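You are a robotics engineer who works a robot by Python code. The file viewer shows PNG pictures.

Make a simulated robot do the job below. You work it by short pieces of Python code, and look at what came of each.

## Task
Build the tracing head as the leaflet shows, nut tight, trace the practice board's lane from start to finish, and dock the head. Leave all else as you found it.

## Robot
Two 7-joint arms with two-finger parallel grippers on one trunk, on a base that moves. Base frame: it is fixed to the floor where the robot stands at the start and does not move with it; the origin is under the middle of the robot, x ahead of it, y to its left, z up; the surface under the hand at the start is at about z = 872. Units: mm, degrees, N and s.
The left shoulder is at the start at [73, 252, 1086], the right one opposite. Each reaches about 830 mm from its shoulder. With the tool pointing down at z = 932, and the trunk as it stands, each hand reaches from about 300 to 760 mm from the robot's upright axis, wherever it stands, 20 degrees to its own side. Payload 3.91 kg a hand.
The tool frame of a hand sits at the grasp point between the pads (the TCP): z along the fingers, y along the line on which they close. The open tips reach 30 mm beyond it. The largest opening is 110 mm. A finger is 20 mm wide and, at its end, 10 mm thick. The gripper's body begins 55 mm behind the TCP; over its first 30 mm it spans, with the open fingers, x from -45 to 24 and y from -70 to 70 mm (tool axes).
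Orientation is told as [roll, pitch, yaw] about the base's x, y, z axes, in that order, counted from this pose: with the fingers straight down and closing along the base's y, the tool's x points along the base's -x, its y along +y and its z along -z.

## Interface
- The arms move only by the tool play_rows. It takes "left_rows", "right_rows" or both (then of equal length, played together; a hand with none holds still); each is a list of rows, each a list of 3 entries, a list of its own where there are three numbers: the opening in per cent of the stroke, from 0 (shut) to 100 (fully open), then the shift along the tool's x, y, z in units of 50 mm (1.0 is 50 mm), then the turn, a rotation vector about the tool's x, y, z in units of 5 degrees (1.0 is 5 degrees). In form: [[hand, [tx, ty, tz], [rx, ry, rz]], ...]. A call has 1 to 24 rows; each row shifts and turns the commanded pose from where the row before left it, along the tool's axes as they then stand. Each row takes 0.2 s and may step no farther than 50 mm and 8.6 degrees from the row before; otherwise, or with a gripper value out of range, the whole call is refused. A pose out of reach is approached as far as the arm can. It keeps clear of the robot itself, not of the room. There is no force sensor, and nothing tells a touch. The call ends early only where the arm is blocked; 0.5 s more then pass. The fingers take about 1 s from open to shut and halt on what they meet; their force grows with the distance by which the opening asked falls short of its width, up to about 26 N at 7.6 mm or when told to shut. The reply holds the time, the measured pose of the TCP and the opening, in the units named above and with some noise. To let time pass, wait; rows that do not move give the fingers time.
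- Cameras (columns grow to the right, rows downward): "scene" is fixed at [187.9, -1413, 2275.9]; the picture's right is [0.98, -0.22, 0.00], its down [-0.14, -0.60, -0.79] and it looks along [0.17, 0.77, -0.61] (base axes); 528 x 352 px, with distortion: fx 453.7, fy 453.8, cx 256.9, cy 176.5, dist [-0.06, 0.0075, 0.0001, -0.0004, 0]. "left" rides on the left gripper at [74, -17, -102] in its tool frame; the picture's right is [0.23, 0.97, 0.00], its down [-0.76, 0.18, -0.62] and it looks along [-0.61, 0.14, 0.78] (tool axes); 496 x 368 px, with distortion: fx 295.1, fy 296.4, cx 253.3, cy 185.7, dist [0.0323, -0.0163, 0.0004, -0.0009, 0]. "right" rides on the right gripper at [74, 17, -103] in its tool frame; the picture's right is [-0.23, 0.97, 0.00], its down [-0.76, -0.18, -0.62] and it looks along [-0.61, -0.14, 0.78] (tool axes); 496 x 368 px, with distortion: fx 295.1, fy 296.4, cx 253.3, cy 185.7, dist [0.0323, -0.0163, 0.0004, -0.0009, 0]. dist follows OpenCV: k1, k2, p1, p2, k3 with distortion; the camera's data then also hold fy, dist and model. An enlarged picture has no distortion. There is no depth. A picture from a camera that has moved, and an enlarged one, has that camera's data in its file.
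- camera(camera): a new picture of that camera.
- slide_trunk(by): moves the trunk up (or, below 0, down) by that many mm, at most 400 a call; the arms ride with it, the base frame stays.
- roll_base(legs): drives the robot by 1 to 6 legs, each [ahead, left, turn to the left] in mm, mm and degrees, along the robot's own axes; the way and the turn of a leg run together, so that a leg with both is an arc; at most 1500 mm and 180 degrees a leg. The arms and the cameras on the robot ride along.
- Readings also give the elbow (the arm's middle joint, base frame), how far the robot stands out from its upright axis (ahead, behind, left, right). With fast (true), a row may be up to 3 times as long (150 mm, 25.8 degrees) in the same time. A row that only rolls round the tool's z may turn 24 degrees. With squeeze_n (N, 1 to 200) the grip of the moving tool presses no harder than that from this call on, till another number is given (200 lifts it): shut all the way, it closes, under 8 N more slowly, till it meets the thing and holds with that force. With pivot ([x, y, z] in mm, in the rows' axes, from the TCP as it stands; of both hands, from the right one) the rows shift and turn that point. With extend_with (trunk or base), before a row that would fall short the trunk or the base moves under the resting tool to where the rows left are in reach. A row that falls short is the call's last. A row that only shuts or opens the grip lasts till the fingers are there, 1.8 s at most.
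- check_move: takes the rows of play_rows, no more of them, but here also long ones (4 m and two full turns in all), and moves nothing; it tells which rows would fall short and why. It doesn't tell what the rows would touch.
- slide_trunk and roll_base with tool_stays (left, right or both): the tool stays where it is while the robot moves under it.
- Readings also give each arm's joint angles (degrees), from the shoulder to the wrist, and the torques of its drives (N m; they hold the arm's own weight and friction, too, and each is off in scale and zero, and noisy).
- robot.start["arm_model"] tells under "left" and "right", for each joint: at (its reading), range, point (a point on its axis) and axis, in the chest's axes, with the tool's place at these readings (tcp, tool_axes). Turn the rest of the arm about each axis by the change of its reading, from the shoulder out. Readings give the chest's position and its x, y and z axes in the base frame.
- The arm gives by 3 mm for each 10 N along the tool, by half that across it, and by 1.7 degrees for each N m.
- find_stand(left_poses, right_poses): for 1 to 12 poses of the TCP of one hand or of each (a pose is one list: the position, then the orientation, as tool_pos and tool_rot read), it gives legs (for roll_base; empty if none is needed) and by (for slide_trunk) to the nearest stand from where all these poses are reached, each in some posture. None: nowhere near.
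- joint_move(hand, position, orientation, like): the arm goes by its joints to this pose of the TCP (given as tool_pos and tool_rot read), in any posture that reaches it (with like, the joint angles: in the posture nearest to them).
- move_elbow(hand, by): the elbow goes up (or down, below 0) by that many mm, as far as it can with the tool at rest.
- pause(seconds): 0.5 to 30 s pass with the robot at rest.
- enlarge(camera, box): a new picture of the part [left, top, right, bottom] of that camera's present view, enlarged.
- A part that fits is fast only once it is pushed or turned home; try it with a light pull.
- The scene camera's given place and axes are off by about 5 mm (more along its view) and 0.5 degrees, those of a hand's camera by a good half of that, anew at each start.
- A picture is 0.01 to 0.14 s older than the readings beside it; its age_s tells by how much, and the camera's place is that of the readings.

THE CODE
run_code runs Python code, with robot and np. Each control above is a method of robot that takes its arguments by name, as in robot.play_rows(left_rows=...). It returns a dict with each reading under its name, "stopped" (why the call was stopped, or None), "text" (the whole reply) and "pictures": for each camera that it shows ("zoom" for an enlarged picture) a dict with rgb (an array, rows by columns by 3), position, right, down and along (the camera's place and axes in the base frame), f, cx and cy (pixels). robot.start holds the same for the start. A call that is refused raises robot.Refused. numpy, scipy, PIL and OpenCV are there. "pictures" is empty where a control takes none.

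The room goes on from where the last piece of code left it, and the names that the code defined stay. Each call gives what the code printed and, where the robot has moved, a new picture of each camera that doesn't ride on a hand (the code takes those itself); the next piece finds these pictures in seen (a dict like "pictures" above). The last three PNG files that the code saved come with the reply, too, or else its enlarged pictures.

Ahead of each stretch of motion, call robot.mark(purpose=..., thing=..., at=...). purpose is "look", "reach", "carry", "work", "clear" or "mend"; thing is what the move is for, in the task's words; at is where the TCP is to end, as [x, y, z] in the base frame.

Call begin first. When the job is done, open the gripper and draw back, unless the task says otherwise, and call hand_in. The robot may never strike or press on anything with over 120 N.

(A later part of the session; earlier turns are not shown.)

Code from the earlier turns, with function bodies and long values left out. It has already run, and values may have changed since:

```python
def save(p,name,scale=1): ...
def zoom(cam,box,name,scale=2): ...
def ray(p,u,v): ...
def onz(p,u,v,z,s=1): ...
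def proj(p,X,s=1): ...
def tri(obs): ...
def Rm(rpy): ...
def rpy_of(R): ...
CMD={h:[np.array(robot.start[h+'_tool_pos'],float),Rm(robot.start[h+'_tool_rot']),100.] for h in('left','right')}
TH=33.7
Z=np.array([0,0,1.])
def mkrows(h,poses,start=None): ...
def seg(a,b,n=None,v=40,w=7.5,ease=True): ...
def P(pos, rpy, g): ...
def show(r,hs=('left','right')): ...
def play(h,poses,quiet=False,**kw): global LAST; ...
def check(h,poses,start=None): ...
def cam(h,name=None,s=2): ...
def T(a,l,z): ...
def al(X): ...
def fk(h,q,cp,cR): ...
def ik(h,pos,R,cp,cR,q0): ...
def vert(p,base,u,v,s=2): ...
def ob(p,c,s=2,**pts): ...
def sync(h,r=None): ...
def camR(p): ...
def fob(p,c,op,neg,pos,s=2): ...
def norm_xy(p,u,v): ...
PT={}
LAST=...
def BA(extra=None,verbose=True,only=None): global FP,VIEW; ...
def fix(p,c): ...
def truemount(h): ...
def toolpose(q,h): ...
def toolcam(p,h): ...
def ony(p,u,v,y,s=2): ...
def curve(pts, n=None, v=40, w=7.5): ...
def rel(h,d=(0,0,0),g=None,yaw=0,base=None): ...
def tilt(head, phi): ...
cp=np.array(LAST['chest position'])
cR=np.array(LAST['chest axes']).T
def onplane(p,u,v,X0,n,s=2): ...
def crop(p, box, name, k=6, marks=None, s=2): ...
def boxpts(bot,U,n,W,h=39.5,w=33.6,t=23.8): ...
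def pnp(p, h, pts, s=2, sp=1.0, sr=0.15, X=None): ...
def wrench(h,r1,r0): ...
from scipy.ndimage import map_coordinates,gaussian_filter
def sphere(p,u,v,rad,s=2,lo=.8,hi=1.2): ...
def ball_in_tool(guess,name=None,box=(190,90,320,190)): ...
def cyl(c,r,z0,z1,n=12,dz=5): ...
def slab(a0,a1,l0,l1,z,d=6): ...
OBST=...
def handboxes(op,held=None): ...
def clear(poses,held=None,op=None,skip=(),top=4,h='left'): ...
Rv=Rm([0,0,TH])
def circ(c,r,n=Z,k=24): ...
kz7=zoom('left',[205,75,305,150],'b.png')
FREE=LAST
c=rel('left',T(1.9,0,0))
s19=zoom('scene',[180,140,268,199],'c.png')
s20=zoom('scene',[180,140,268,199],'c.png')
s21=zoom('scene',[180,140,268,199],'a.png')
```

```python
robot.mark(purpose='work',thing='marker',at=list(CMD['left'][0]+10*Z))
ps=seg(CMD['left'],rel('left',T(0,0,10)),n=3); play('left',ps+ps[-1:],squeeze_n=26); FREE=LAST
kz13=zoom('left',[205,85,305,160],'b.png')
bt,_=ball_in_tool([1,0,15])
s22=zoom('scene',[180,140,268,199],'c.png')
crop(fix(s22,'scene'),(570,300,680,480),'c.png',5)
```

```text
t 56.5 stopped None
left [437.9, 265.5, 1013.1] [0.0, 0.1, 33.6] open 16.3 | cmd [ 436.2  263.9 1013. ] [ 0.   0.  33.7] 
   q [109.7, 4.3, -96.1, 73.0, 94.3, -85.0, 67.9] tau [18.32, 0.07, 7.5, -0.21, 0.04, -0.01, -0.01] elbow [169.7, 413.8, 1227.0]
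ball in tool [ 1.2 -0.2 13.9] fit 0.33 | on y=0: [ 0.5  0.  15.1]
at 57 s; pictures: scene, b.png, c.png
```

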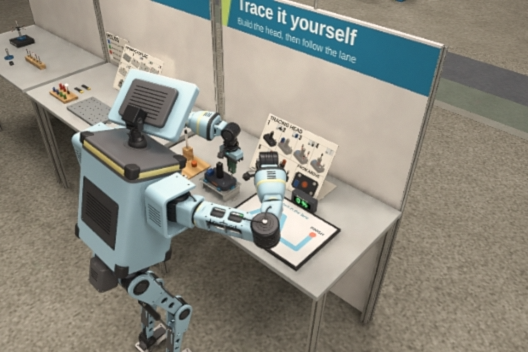

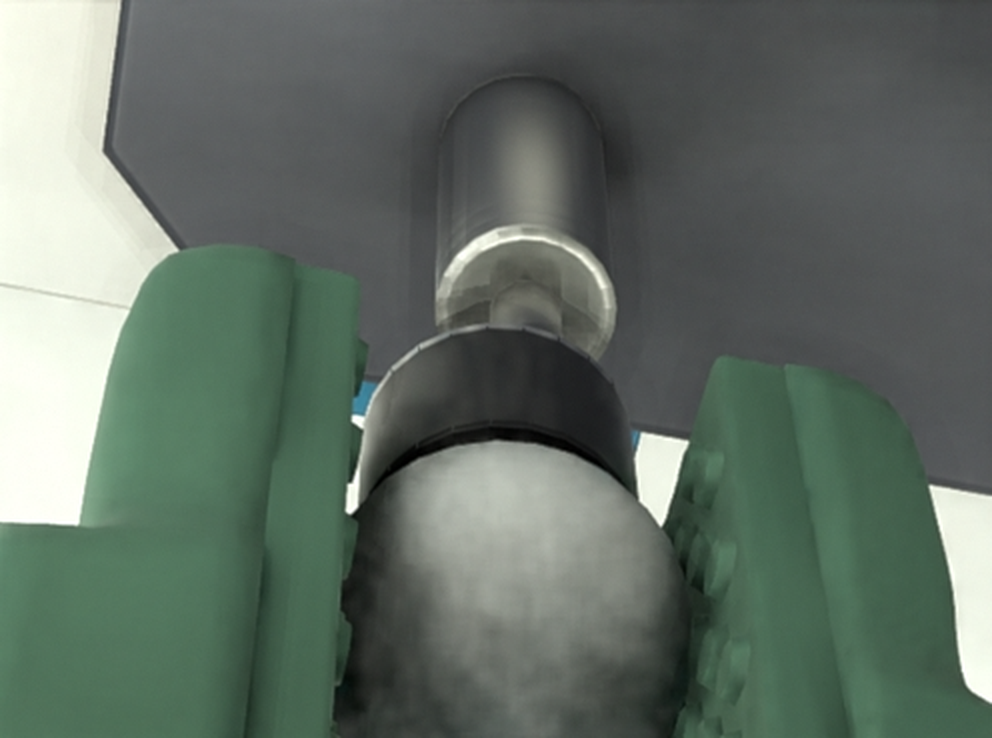

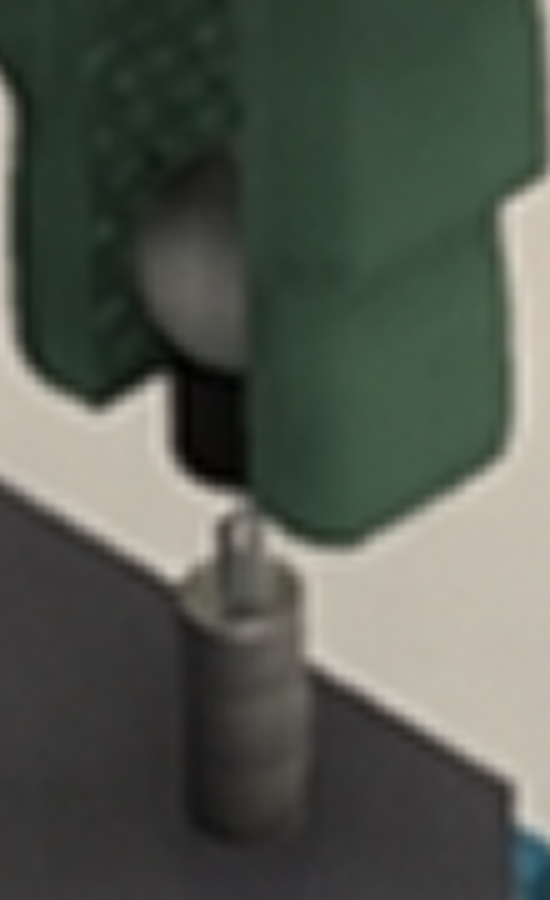

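```python
def edgepts(p,curve3d,centre3d,search=7,s=2,sel=None):
    # strongest colour edge along the normal of each projected outline point; returns pixels at scale 1
    g=np.stack([gaussian_filter(p['rgb'][...,i].astype(float),0.8) for i in range(3)]); uv=proj(p,curve3d); c=proj(p,[centre3d])[0]; out=[]
    for q in uv:
        n=(q-c)/np.linalg.norm(q-c); t=np.arange(-search,search,.1); x=q[0]+t*n[0]; y=q[1]+t*n[1]
        d=np.linalg.norm([np.gradient(map_coordinates(k,[y,x],order=3)) for k in g],axis=0); i=np.argmax(d); out.append((x[i],y[i]))
    return np.array(out)
def onzt(p,u,v,z): return onz(toolcam(p,'left'),u,v,z,2)
b=np.array([0.9,-0.1,14.5]); zb=b[2]+18.3
for nm,pic,(u,v) in(('first, upright',kz7,(497,394)),('now',kz13,(497,325))):
    z_=17.3+18.3 if nm!='now' else zb
    print(nm,'collar near edge',onzt(pic,u,v,z_))
for dz in(14.5,15.5,16.5):
    l,r_,t=onzt(kz13,435,311,zb+dz),onzt(kz13,616,311,zb+dz),onzt(kz13,526,226,zb+dz); print(dz,'shoulder',(l+r_)/2,'dia',np.linalg.norm(l-r_),'near edge',t)
q=toolcam(kz13,'left'); sh=np.array([1.5,1.5,zb+15.5])
crop(q,(330,40,720,520),'a.png',2,[(circ(np.array([0.6,0,zb]),7),(255,0,0)),(circ(sh,5.1),(0,255,0)),(circ(sh+21.5*Z,5.1),(0,255,0))])
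```

```text
first, upright collar near edge [ 7.6 -1.7 35.6]
now collar near edge [ 7.4 -1.6 32.8]
14.5 shoulder [ 1.7  1.4 47.3] dia 9.906908442803232 near edge [ 6.5  0.3 47.3]
15.5 shoulder [ 1.2  1.6 48.3] dia 9.97376200144289 near edge [ 6.1  0.4 48.3]
16.5 shoulder [ 0.8  1.7 49.3] dia 10.040615560082541 near edge [ 5.6  0.5 49.3]
at 57 s; pictures: a.png
```

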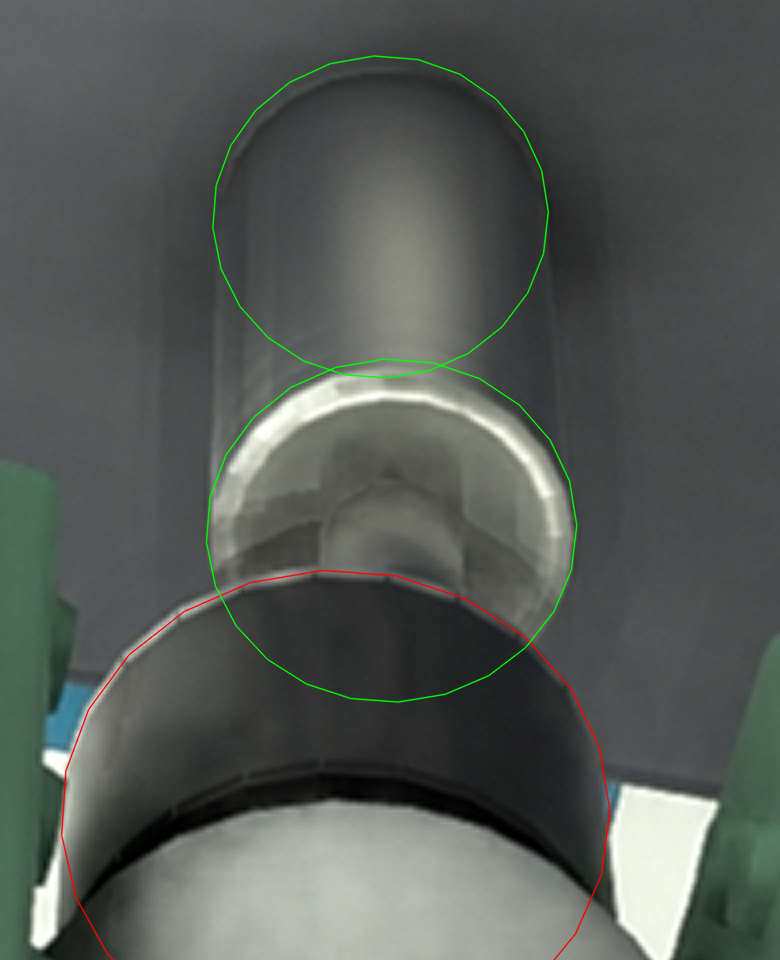

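```python
ps=seg(CMD['left'],rel('left',T(-0.9,1.5,-6)),n=2); play('left',ps+ps[-1:]*2); FREE=LAST
kz14=zoom('left',[205,85,305,160],'b.png')
s23=zoom('scene',[180,140,268,199],'c.png')
crop(fix(s23,'scene'),(570,300,680,480),'c.png',5)
q=toolcam(kz14,'left'); sh=np.array([0.5,0,zb+9.5+.5])
crop(q,(330,40,720,520),'a.png',2,[(circ(np.array([0.5,0,zb]),7),(255,0,0)),(circ(sh,5.0),(0,255,0)),(circ(sh+20.5*Z,5.0),(0,255,0))])
```

```text
t 57.4 stopped None
left [438.2, 264.1, 1007.3] [-0.1, 0.1, 33.7] open 16.3 | cmd [ 434.6  264.6 1007. ] [ 0.   0.  33.7] 
   q [109.5, 4.3, -97.6, 73.1, 94.8, -83.7, 67.9] tau [18.6, -0.35, 7.56, -0.37, 0.0, -0.05, 0.01] elbow [169.3, 409.7, 1225.8]
at 57 s; pictures: scene, b.png, c.png, a.png
```

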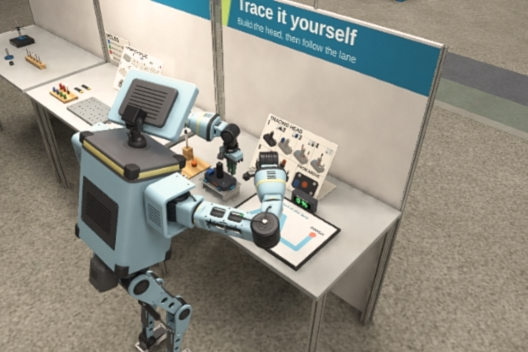

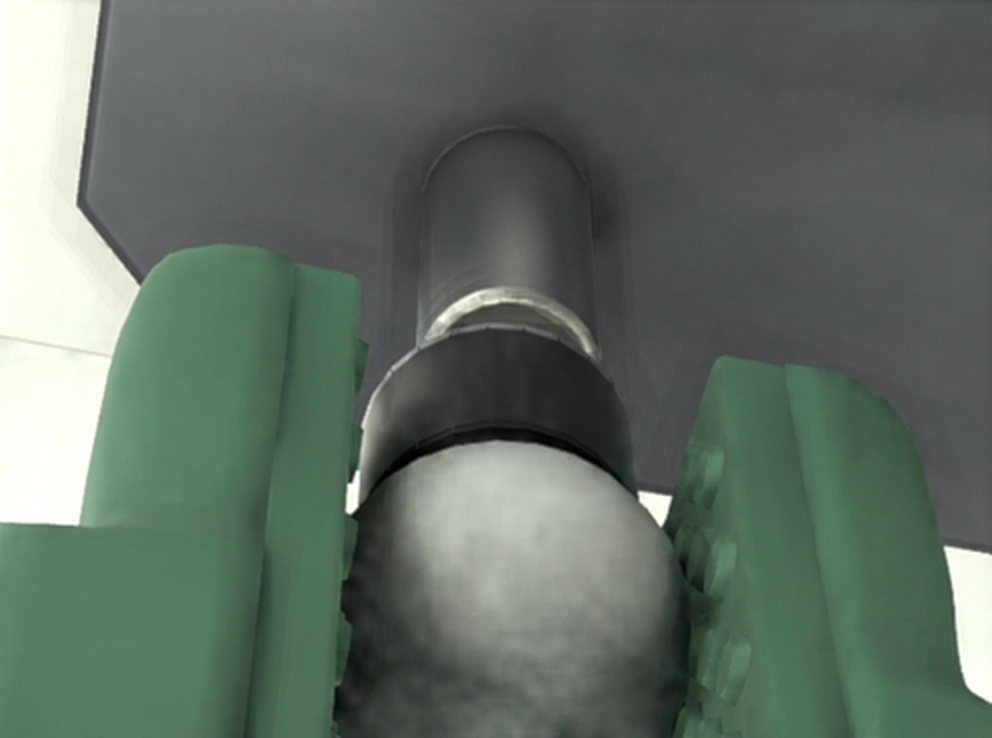

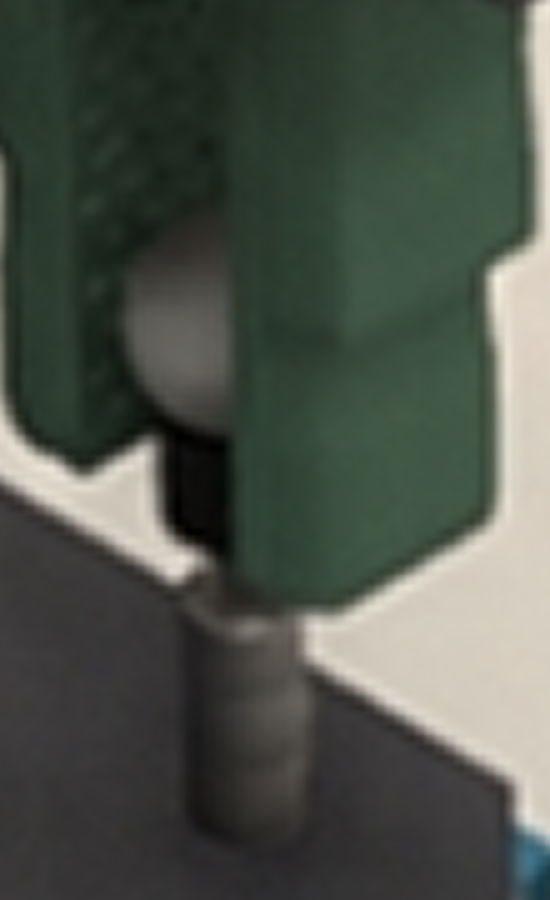

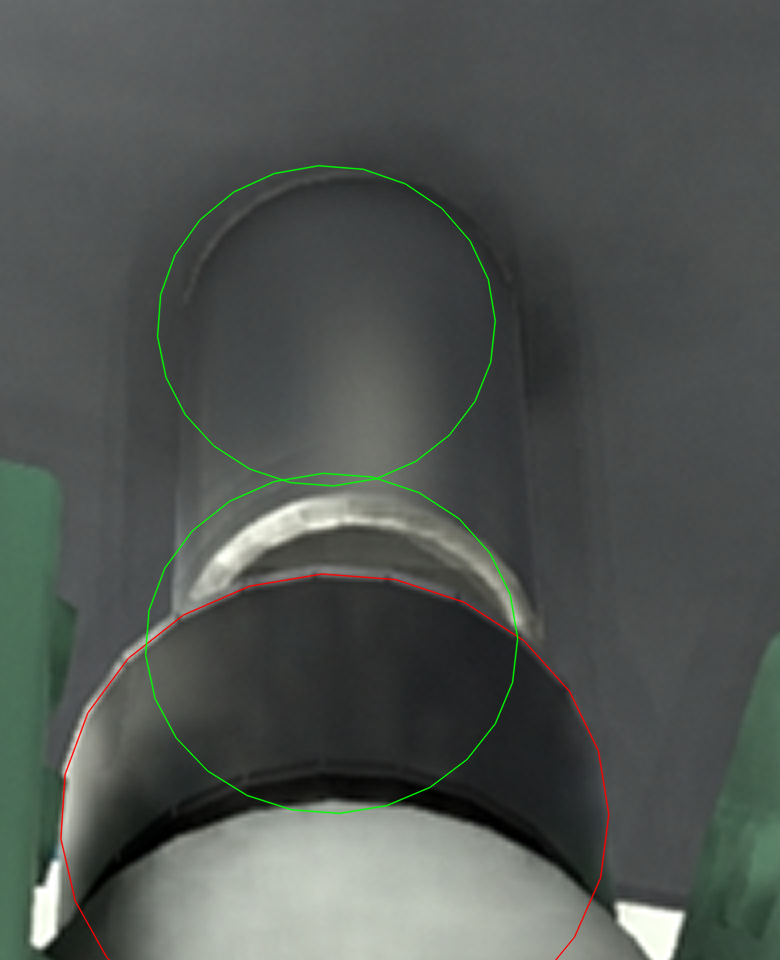

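```python
robot.mark(purpose='work',thing='marker',at=list(CMD['left'][0]-10*Z))
c=rel('left',T(0.1,0.8,-0.3)); play('left',[c,c]+seg(c,rel('left',(0,0,-7),base=c),n=4,ease=False))
print('F',wrench('left',LAST,FREE))
kz15=zoom('left',[205,85,305,160],'b.png')
s24=zoom('scene',[180,140,268,199],'c.png')
crop(fix(s24,'scene'),(570,300,680,480),'c.png',5)
```

```text
t 58.9 stopped None
left [436.1, 265.3, 998.8] [-0.1, 0.1, 33.7] open 16.3 | cmd [434.3 265.3 999.7] [ 0.   0.  33.7] 
   q [108.8, 4.5, -97.9, 73.3, 94.2, -83.2, 68.0] tau [17.68, -0.01, 6.97, -0.55, 0.15, -0.36, -0.03] elbow [166.3, 412.5, 1224.5]
F [-1.1  1.3 -1.1]
at 59 s; pictures: scene, b.png, c.png
```

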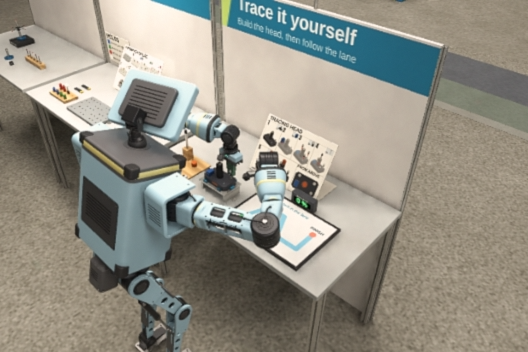

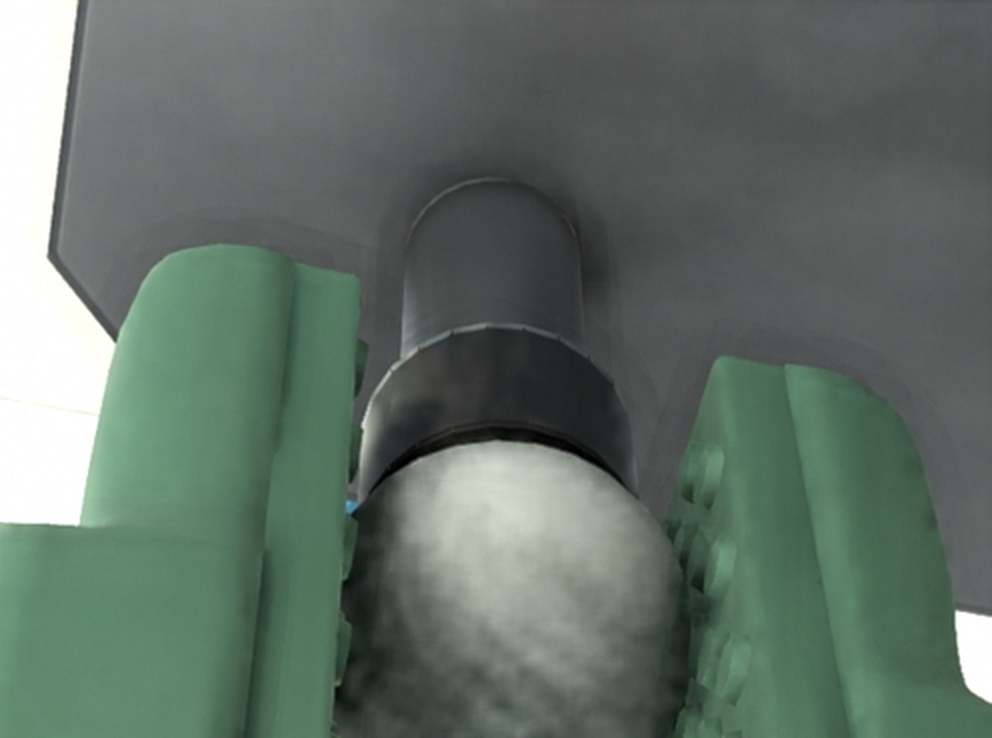

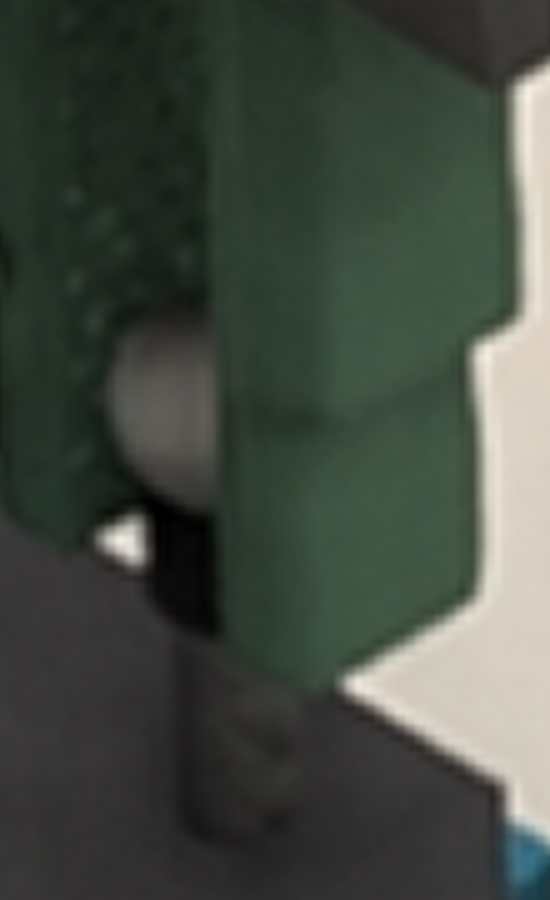

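```python
play('left',seg(CMD['left'],rel('left',T(0,-0.3,-6)),n=3,ease=False)); print('F',wrench('left',LAST,FREE))
kz16=zoom('left',[205,85,305,160],'a.png')
play('left',seg(CMD['left'],rel('left',T(0,0,-5)),n=3,ease=False)); print('F',wrench('left',LAST,FREE))
kz17=zoom('left',[205,85,305,160],'b.png')
s25=zoom('scene',[180,140,268,199],'c.png')
crop(fix(s25,'scene'),(570,300,680,480),'c.png',5)
```

```text
t 59.7 stopped None
left [435.9, 265.3, 998.6] [-0.2, 0.0, 33.7] open 16.3 | cmd [434.4 265.1 993.7] [ 0.   0.  33.7] 
   q [108.6, 4.5, -97.8, 73.2, 94.0, -83.1, 67.9] tau [12.19, -0.78, 4.04, -0.28, -0.09, 0.07, -0.06] elbow [165.9, 415.7, 1223.4]
F [  0.6  -0.7 -12.7]
t 60.6 stopped None
left [435.8, 265.2, 998.5] [-0.2, -0.2, 33.6] open 16.1 | cmd [434.4 265.1 988.7] [ 0.   0.  33.7] 
   q [108.5, 4.6, -97.7, 73.4, 93.7, -82.9, 68.0] tau [7.78, -0.12, 1.01, 0.35, 0.13, 0.08, 0.01] elbow [167.7, 413.5, 1222.5]
F [ -0.2  -0.7 -22. ]
at 61 s; pictures: scene, a.png, b.png, c.png
```

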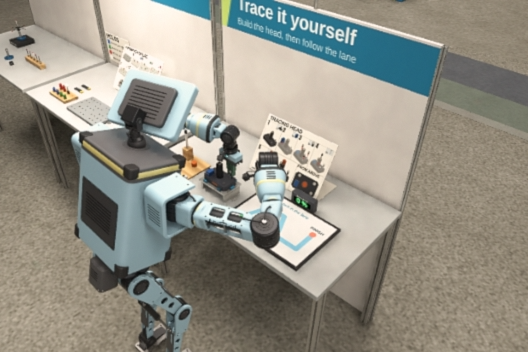

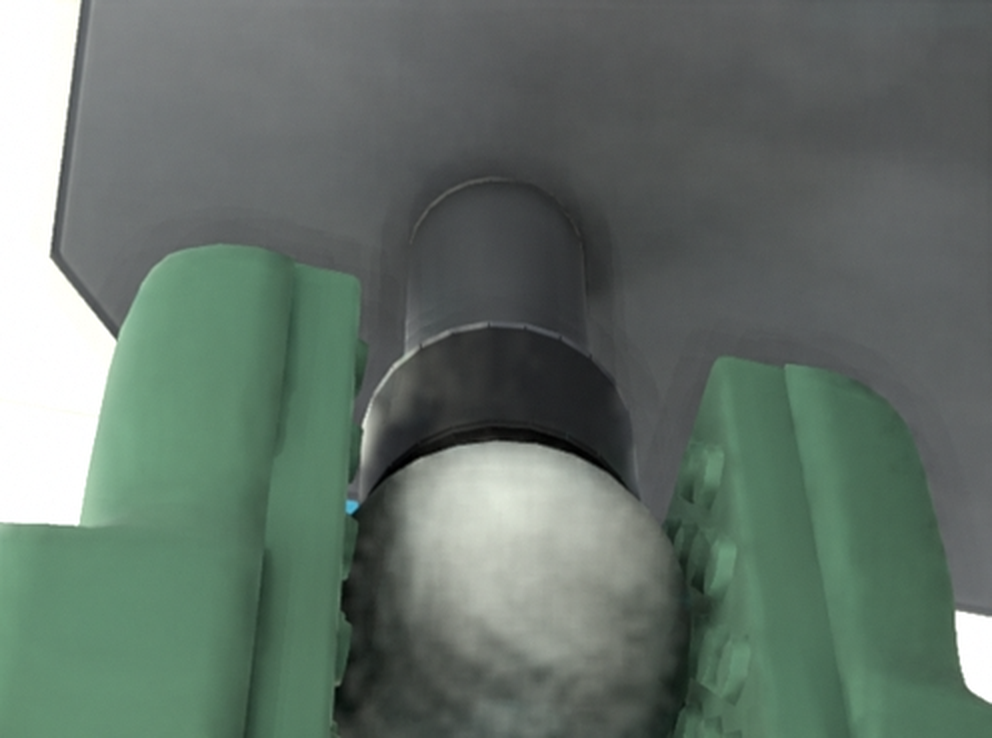

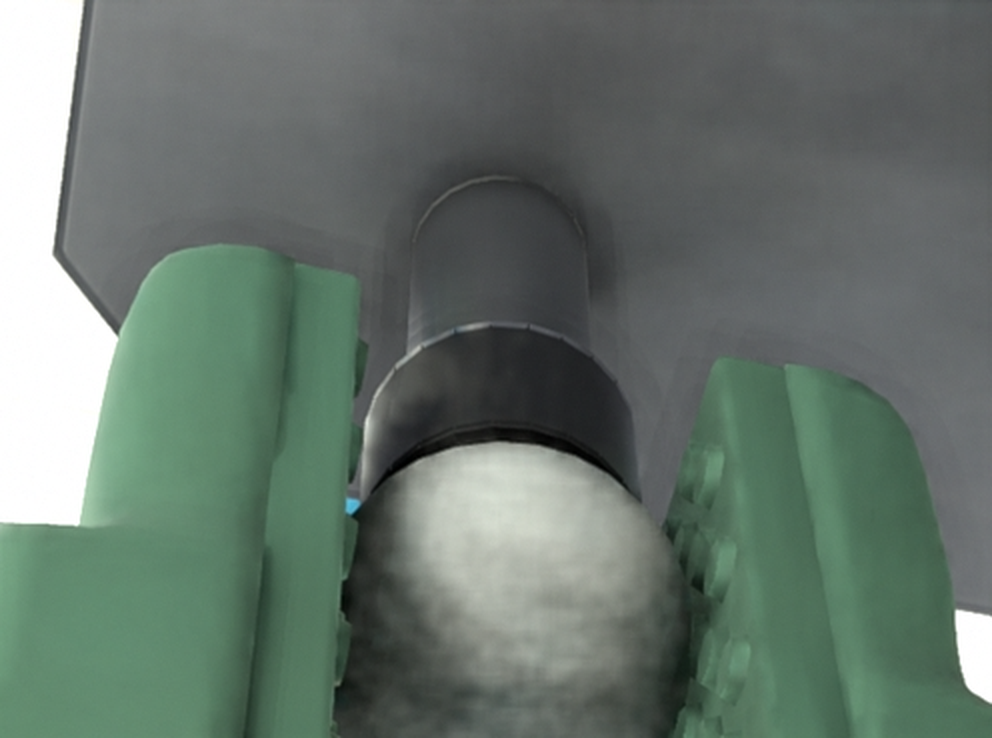

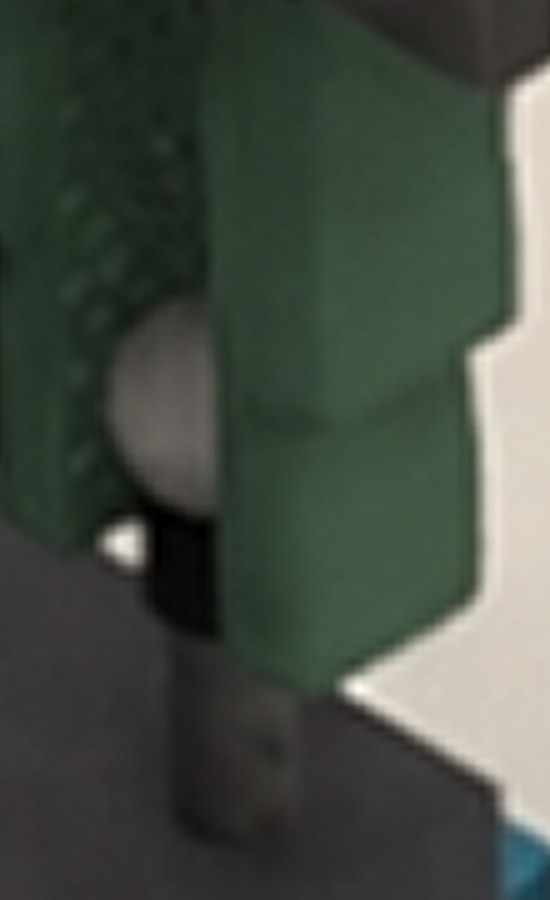

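```python
play('left',seg(CMD['left'],rel('left',T(0,0,14)),n=4)); print('F',wrench('left',LAST,FREE))
kz18=zoom('left',[205,85,305,160],'b.png')
s26=zoom('scene',[180,140,268,199],'a.png')
crop(fix(s26,'scene'),(570,300,680,480),'c.png',5)
```

```text
t 61.9 stopped None
left [435.8, 266.4, 1000.1] [-0.3, 0.2, 33.5] open 16.1 | cmd [ 434.4  265.1 1002.7] [ 0.   0.  33.7] 
   q [108.6, 4.7, -97.3, 73.3, 93.9, -83.4, 67.8] tau [21.64, 0.79, 8.93, -0.51, -0.35, 0.1, 0.03] elbow [168.0, 414.4, 1223.8]
F [1.8 0.2 4.9]
at 62 s; pictures: scene, b.png, a.png, c.png
```

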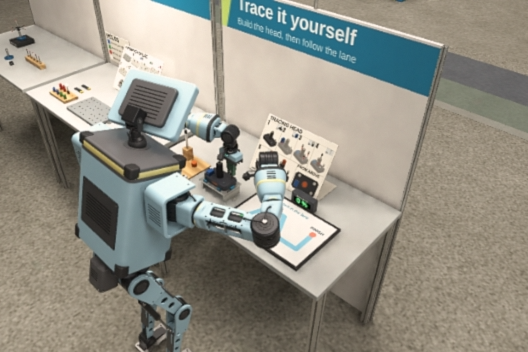

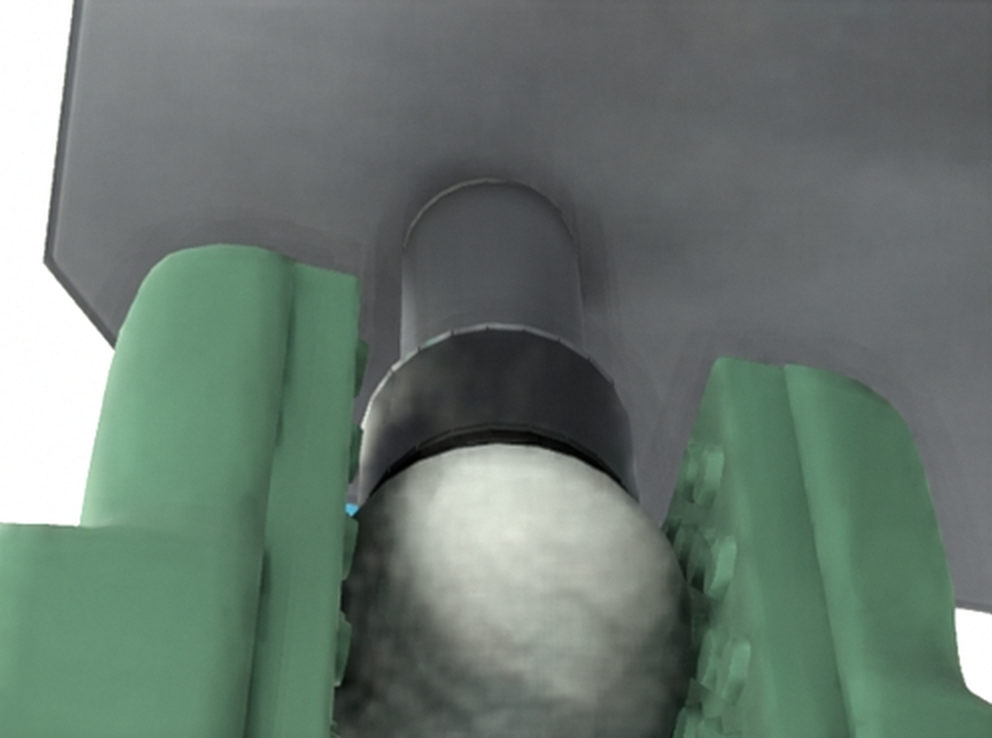

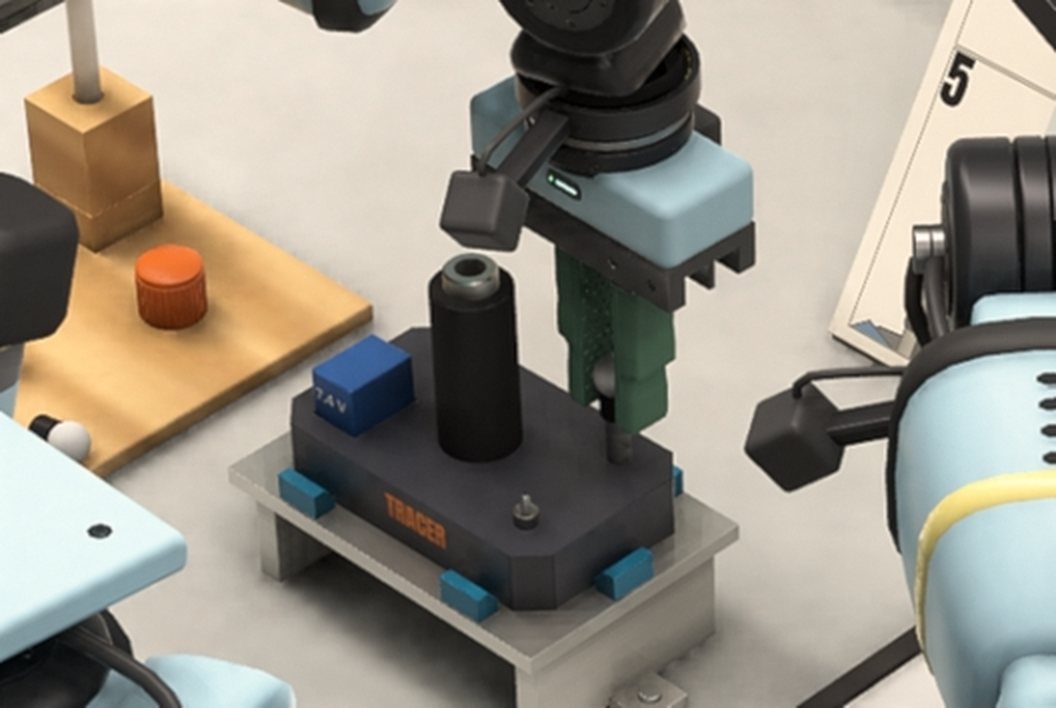

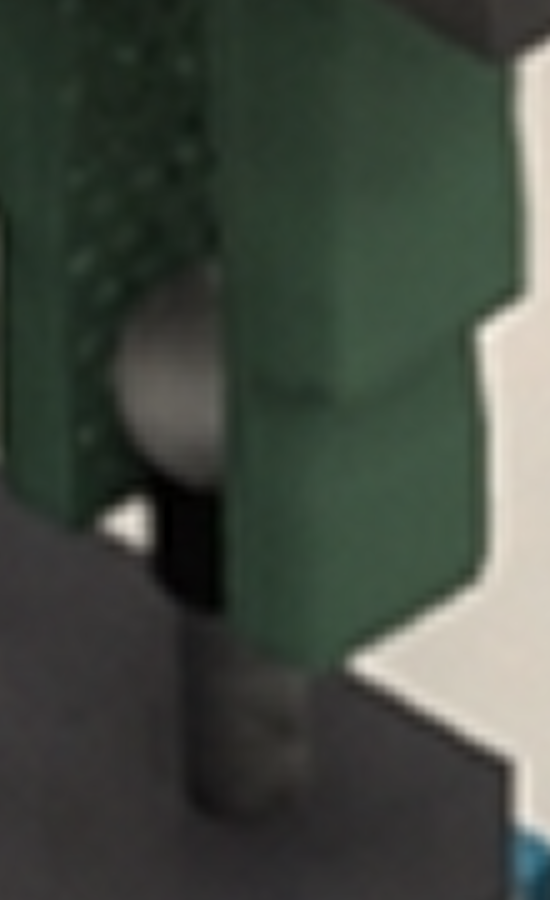

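```python
OBST['markF']=cyl((510.5,-20.5),9,964,992)
def lyinggrip(ball,head,phi,bt):
    R=tilt(head,phi); return ball-R@np.array(bt,float),R
for phi in(12,16,20):
    p,R=lyinggrip(PT['k2'],TH+19.8,phi,[-1.5,0,24.2]); print('k2',phi,al(p),'low corner',(p+R@np.array([-10,0,30]))[2]); clear([P(p,R,30),P(p+30*Z,R,30)],skip=('rack','table'))
for phi in(20,25,30):
    p,R=lyinggrip(PT['k1'],TH-83,phi,[-2.5,0,24.7]); print('k1',phi,al(p),'low corner',(p+R@np.array([-10,0,30]))[2]); clear([P(p,R,30),P(p+30*Z,R,30)],skip=('rack','table'))
    qq,e,mg=ik('left',p,R,cp,cR,np.array([110,40,-100,110,90,-90,0.])); print('   ',qq.round(),round(e,1),round(mg))
for nm,pin,heads,tl in(('N',PT['pinN'],(0,-15,-30),67),('L',PT['pinL'],(-60,-75,-90),60)):
    for hd in heads:
        R=tilt(TH+hd,-tl); p=pin+(18.3-8)*Z-R@np.array([-2,0,24.5]); print(nm,hd,al(p)); clear([P(p,R,26),P(p+25*Z,R,26)],skip=('post'+nm,))
        qq,e,mg=ik('left',p,R,cp,cR,np.array([80,40,-70,110,90,-60,0.])); print('   ',qq.round(),round(e,1),round(mg))
```

```text
k2 12 [436.7 283.7 902.9] low corner 871.4674550080168
[(('pen', 'wrist'), (27.8, 0)), (('pen', 'box'), (32.4, 1)), (('pen', 'neck'), (37.0, 0)), (('stand', 'box'), (37.2, 0))] of 2
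k2 16 [438.3 284.3 902.6] low corner 870.989725103337
[(('pen', 'wrist'), (14.8, 0)), (('pen', 'box'), (23.1, 1)), (('pen', 'neck'), (25.8, 0)), (('stand', 'box'), (30.1, 0))] of 2
k2 20 [439.9 284.9 902.2] low corner 870.5505720453974
[(('pen', 'wrist'), (1.5, 0)), (('pen', 'box'), (14.1, 1)), (('pen', 'neck'), (15.1, 0)), (('stand', 'box'), (23.0, 0))] of 2
k1 20 [414.5 207.  903.1] low corner 871.5031349424495
[(('plate', 'box'), (37.8, 0)), (('battery', 'box'), (44.6, 0)), (('deck', 'box'), (44.8, 0)), (('battery', 'neck'), (55.8, 0))] of 2
    [ 106.   33. -112.  108.   79.  -88.   -6.] 0.0 27
k1 25 [414.7 204.9 902.5] low corner 871.0755886732078
[(('plate', 'box'), (29.0, 0)), (('battery', 'box'), (33.5, 0)), (('deck', 'box'), (36.1, 0)), (('battery', 'neck'), (43.7, 0))] of 2
    [ 107.   29. -116.  106.   81.  -90.   -4.] 0.0 25
k1 30 [415.  202.9 901.7] low corner 870.7087222674998
[(('plate', 'box'), (19.6, 0)), (('battery', 'box'), (21.8, 0)), (('deck', 'box'), (27.2, 0)), (('battery', 'neck'), (31.8, 0))] of 2
    [ 109.   25. -119.  104.   83.  -92.   -3.] 0.0 23
N 0 [433.5 -24.  974.4]
[(('plate', 'f+'), (10.5, 0)), (('plate', 'f-'), (10.5, 0)), (('plate', 'F+'), (18.2, 0)), (('plate', 'F-'), (18.2, 0))] of 2
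    [ 33.  -1. -59. 115. -42. -85.  50.] 0.0 22
N -15 [434.3 -18.  974.4]
[(('plate', 'f-'), (10.5, 0)), (('plate', 'f+'), (10.6, 0)), (('plate', 'F+'), (18.1, 0)), (('plate', 'F-'), (18.3, 0))] of 2
    [ 35.   8. -58. 122. -26. -76.  45.] 0.0 22
N -30 [436.6 -12.4 974.4]
[(('plate', 'f+'), (10.5, 0)), (('plate', 'f-'), (10.5, 0)), (('barrel', 'F+'), (14.6, 1)), (('plate', 'F+'), (18.1, 0))] of 2
    [ 43.  20. -60. 125.  -8. -65.  43.] 0.0 19
L -60 [499.7  97.8 993.4]
[(('battery', 'f-'), (10.5, 0)), (('battery', 'F-'), (14.9, 0)), (('barrel', 'f-'), (16.6, 1)), (('barrel', 'F-'), (26.7, 0))] of 2
    [ 58.  44. -51. 113.  68. -43.  -9.] 0.0 31
L -75 [505.1 100.  993.4]
[(('battery', 'f-'), (9.3, 0)), (('battery', 'F-'), (14.9, 0)), (('barrel', 'f-'), (20.3, 1)), (('plate', 'f-'), (26.7, 0))] of 2
    [ 56.  37. -41. 103.  88. -57. -38.] 0.0 41
L -90 [510.8 100.8 993.4]
[(('battery', 'f-'), (8.8, 0)), (('battery', 'F-'), (17.1, 0)), (('barrel', 'f-'), (24.9, 1)), (('plate', 'f+'), (26.8, 0))] of 2
    [ 62.  34. -43.  91. 102. -69. -57.] 0.0 46
at 62 s; pictures: none, as the robot has not moved
```

```python
robot.mark(purpose='clear',thing='marker',at=list(CMD['left'][0]+60*Z))
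c=rel('left',(0,0,-3)); c2=rel('left',g=27,base=c)
play('left',[c,c2],quiet=True)
gp2,R2=lyinggrip(PT['k2'],TH+19.8,14,[-1.5,0,24.2]); pre=gp2+24*Z
ps=curve([CMD['left'],rel('left',(0,0,140)),P(T(450,90,1130),Rv,30),P(T(420,270,1060),tilt(TH+15,6),32),P(pre+45*Z,R2,32),P(pre,R2,32)],v=42); ps+=ps[-1:]
clear(ps,skip=('markF','postF')); r=check('left',ps)
if 'every row' in r['text']:
    robot.mark(purpose='mend',thing='marker',at=list(gp2))
    play('left',ps)
    L11=cam('left','a.png')
    kz19=zoom('left',[190,70,330,175],'b.png')
    s27=zoom('scene',[180,140,268,199],'c.png')
```

```text
[(('barrel', 'f+'), (8.1, 1)), (('barrel', 'F+'), (8.4, 0)), (('rack', 'f+'), (25.0, 14)), (('rack', 'f-'), (25.1, 13))] of 15
every row is in reach
t 65.9 stopped None
left [208.5, 480.7, 926.7] [0.2, 13.8, 53.3] open 31.0 | cmd [206.4 479.1 926.8] [ 0.  14.  53.5] 
   q [101.8, 51.7, -101.2, 98.6, 97.3, -81.4, 64.5] tau [15.61, 0.43, 7.76, 0.88, 0.13, -0.04, 0.07] elbow [-56.9, 559.2, 1189.9]
at 66 s; pictures: scene, a.png, b.png, c.png
```

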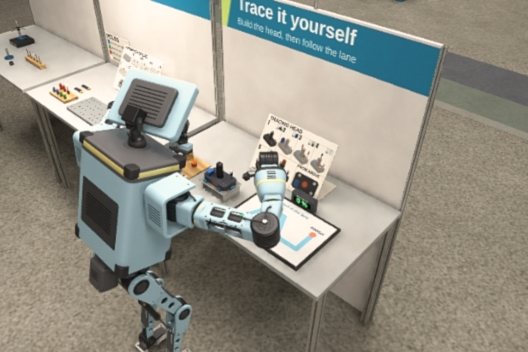

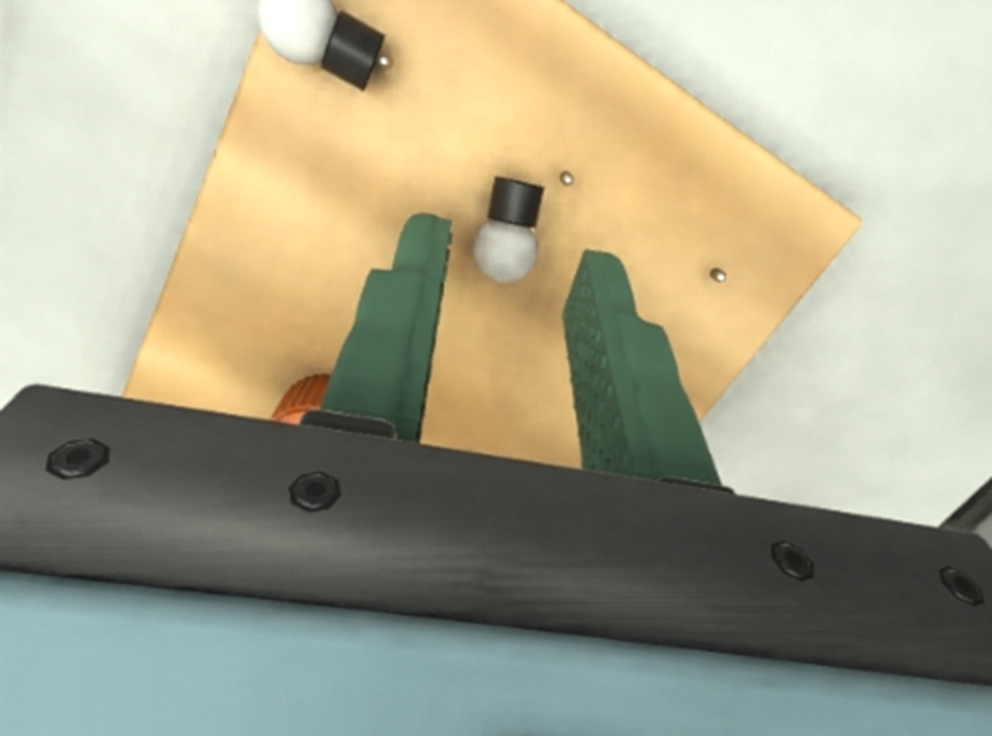

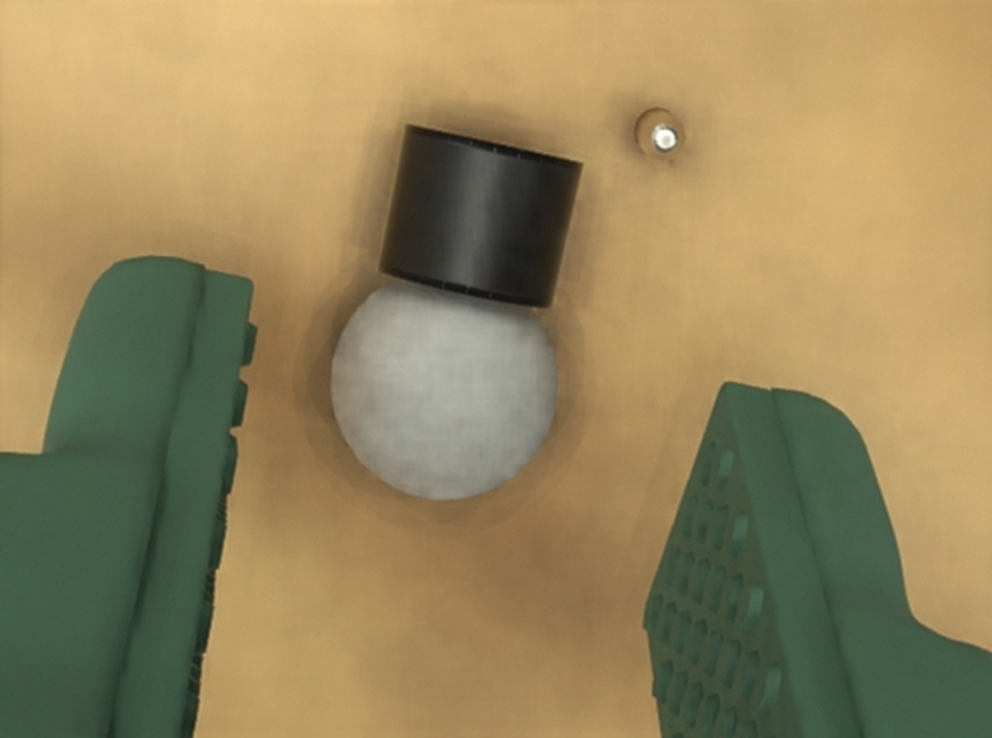

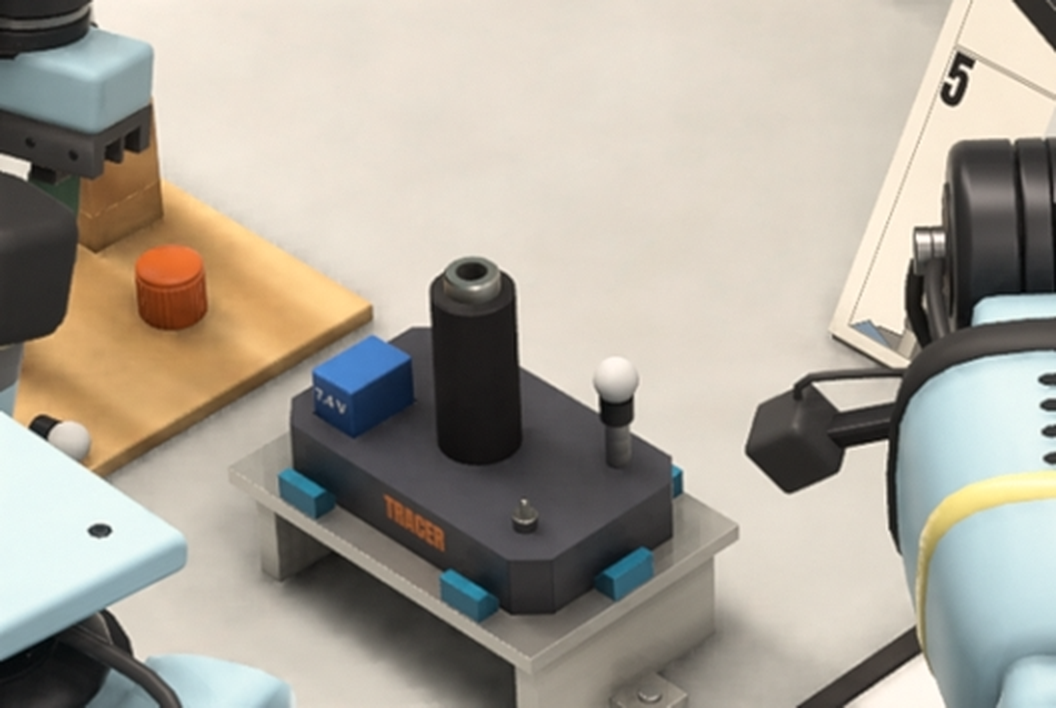

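```python
def ball_from(p,u,v,rad):
    q=toolcam(p,'left'); c,an,e=sphere(p,u,v,rad); o,dd=ray(q,(c[0]+.5)/2-.5,(c[1]+.5)/2-.5); return o+dd*8.88/np.sin(an),c,an,e
bt,c,an,e=ball_from(kz19,444,388,112); print('ball in tool',bt,e)
tp,tR=toolpose(fix(kz19,'left'),'left'); print('world',al(tp+tR@bt),'was',al(PT['k2']),'tool',al(tp),rpy_of(tR))
up_t=tR.T@Z; q=toolcam(kz19,'left')
base=onplane(q,495,143,bt-2.1*up_t,up_t); ax=bt-base; print('base',base,'axis',ax,np.linalg.norm(ax),'yaw err',np.degrees(np.arctan2(ax[1],np.hypot(ax[0],ax[2]))))
e1=onplane(q,407,124,base,up_t); e2=onplane(q,583,162,base,up_t); print(e2-e1)
print('move in tool',bt-[-1.5,0,24.2],al(tR@(bt-[-1.5,0,24.2])))
```

```text
ball in tool [-4.2 -0.2 48.3] 0.22072748683120863
world [434.1 281.4 879.7] was [433.4 282.5 878.9] tool [441.2 283.9 927.6] [ 0.2 13.8 53.4]
base [13.2 -0.2 54.7] axis [-17.3   0.1  -6.4] 18.483474933641478 yaw err 0.159806614113952
[ 0.2 13.7  0.1]
move in tool [-2.7 -0.2 24.1] [ -3.   -1.1 -24. ]
at 66 s; pictures: none, as the robot has not moved
```

```python
ps=seg(CMD['left'],rel('left',T(-3,-1.1,-24),g=25),n=4); FREE=LAST
play('left',ps+ps[-1:]); print('F',wrench('left',LAST,FREE))
bt,kz20=ball_in_tool([-1.5,0,24.2],'a.png')
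```

```text
t 67.3 stopped None
left [204.0, 476.5, 902.1] [0.2, 13.9, 53.3] open 25.5 | cmd [204.5 476.5 902.8] [ 0.  14.  53.5] 
   q [99.1, 51.4, -101.8, 98.0, 95.5, -79.0, 64.2] tau [14.99, 0.38, 7.84, 0.54, 0.25, -0.19, 0.02] elbow [-56.6, 557.4, 1176.7]
F [-0.6  0.3  0.2]
ball in tool [-2.1 -1.8 23.1] fit 0.17 | on y=0: [-10.1   0.   36.8]
at 67 s; pictures: scene, a.png
```

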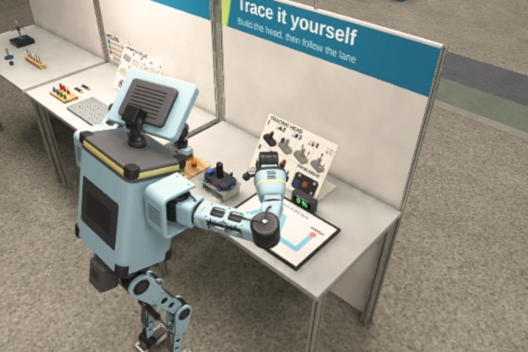

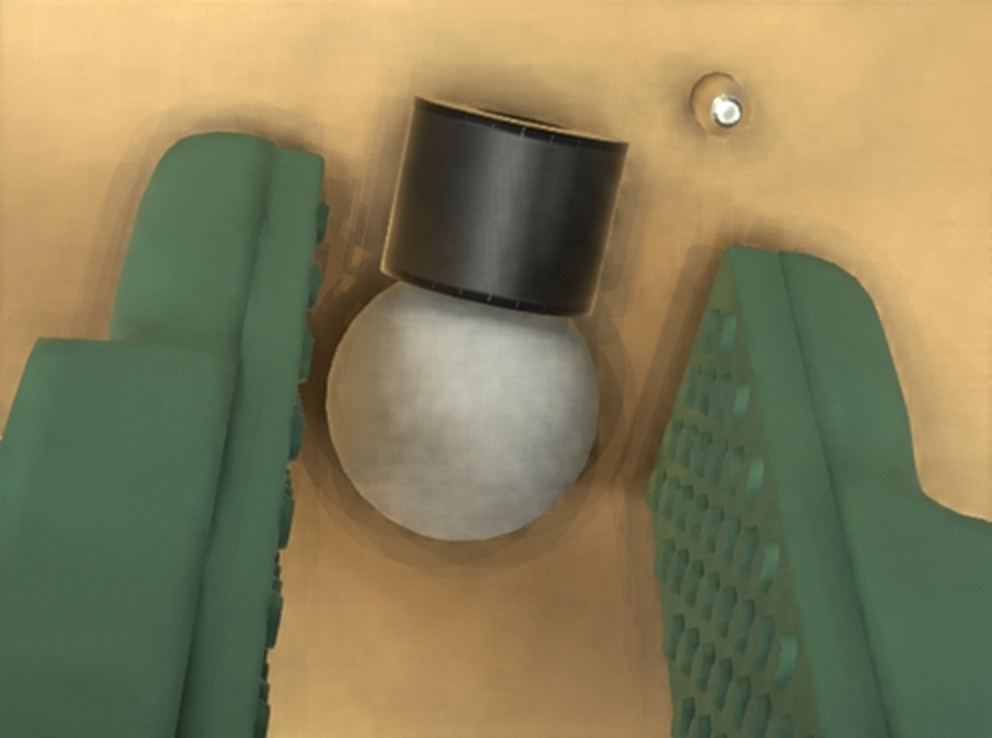

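```python
c=rel('left',CMD['left'][1]@np.array([0,-1.5,0])+0.3*Z,g=21.5); play('left',[c,c],quiet=True)
bt,kz20=ball_in_tool([-2,0,23.4],'a.png')
if abs(bt[1])<0.9:
    play('left',[rel('left',g=0)],squeeze_n=10)
    if 15<LAST['left_opening']<19:
        robot.mark(purpose='carry',thing='marker',at=list(PT['pinN']+20*Z))
        play('left',seg(CMD['left'],rel('left',(0,0,18)),n=3))
    bt,kz21=ball_in_tool([-2,0,23.4],'b.png')
```

```text
ball in tool [-2.9 -0.4 23.9] fit 0.21 | on y=0: [-4.4  0.  26.5]
t 68.6 stopped None
left [204.5, 475.7, 903.7] [0.2, 13.9, 53.3] open 16.7 | cmd [205.7 475.6 903.1] [ 0.  14.  53.5] 
   q [99.2, 51.3, -101.7, 98.1, 95.5, -79.1, 64.5] tau [14.93, 0.38, 7.96, 0.69, 0.24, -0.12, 0.03] elbow [-58.7, 555.3, 1180.3]
t 69.6 stopped None
left [206.4, 475.3, 921.2] [0.2, 14.0, 53.4] open 16.7 | cmd [205.7 475.6 921.1] [ 0.  14.  53.5] 
   q [100.7, 51.7, -100.6, 99.2, 96.6, -81.2, 65.2] tau [15.42, 0.61, 8.19, 0.73, 0.25, -0.24, -0.07] elbow [-56.1, 559.1, 1185.6]
ball in tool [-3. -0. 24.] fit 1.16 | on y=0: [-3.1  0.  24.3]
at 70 s; pictures: scene, a.png, b.png
```

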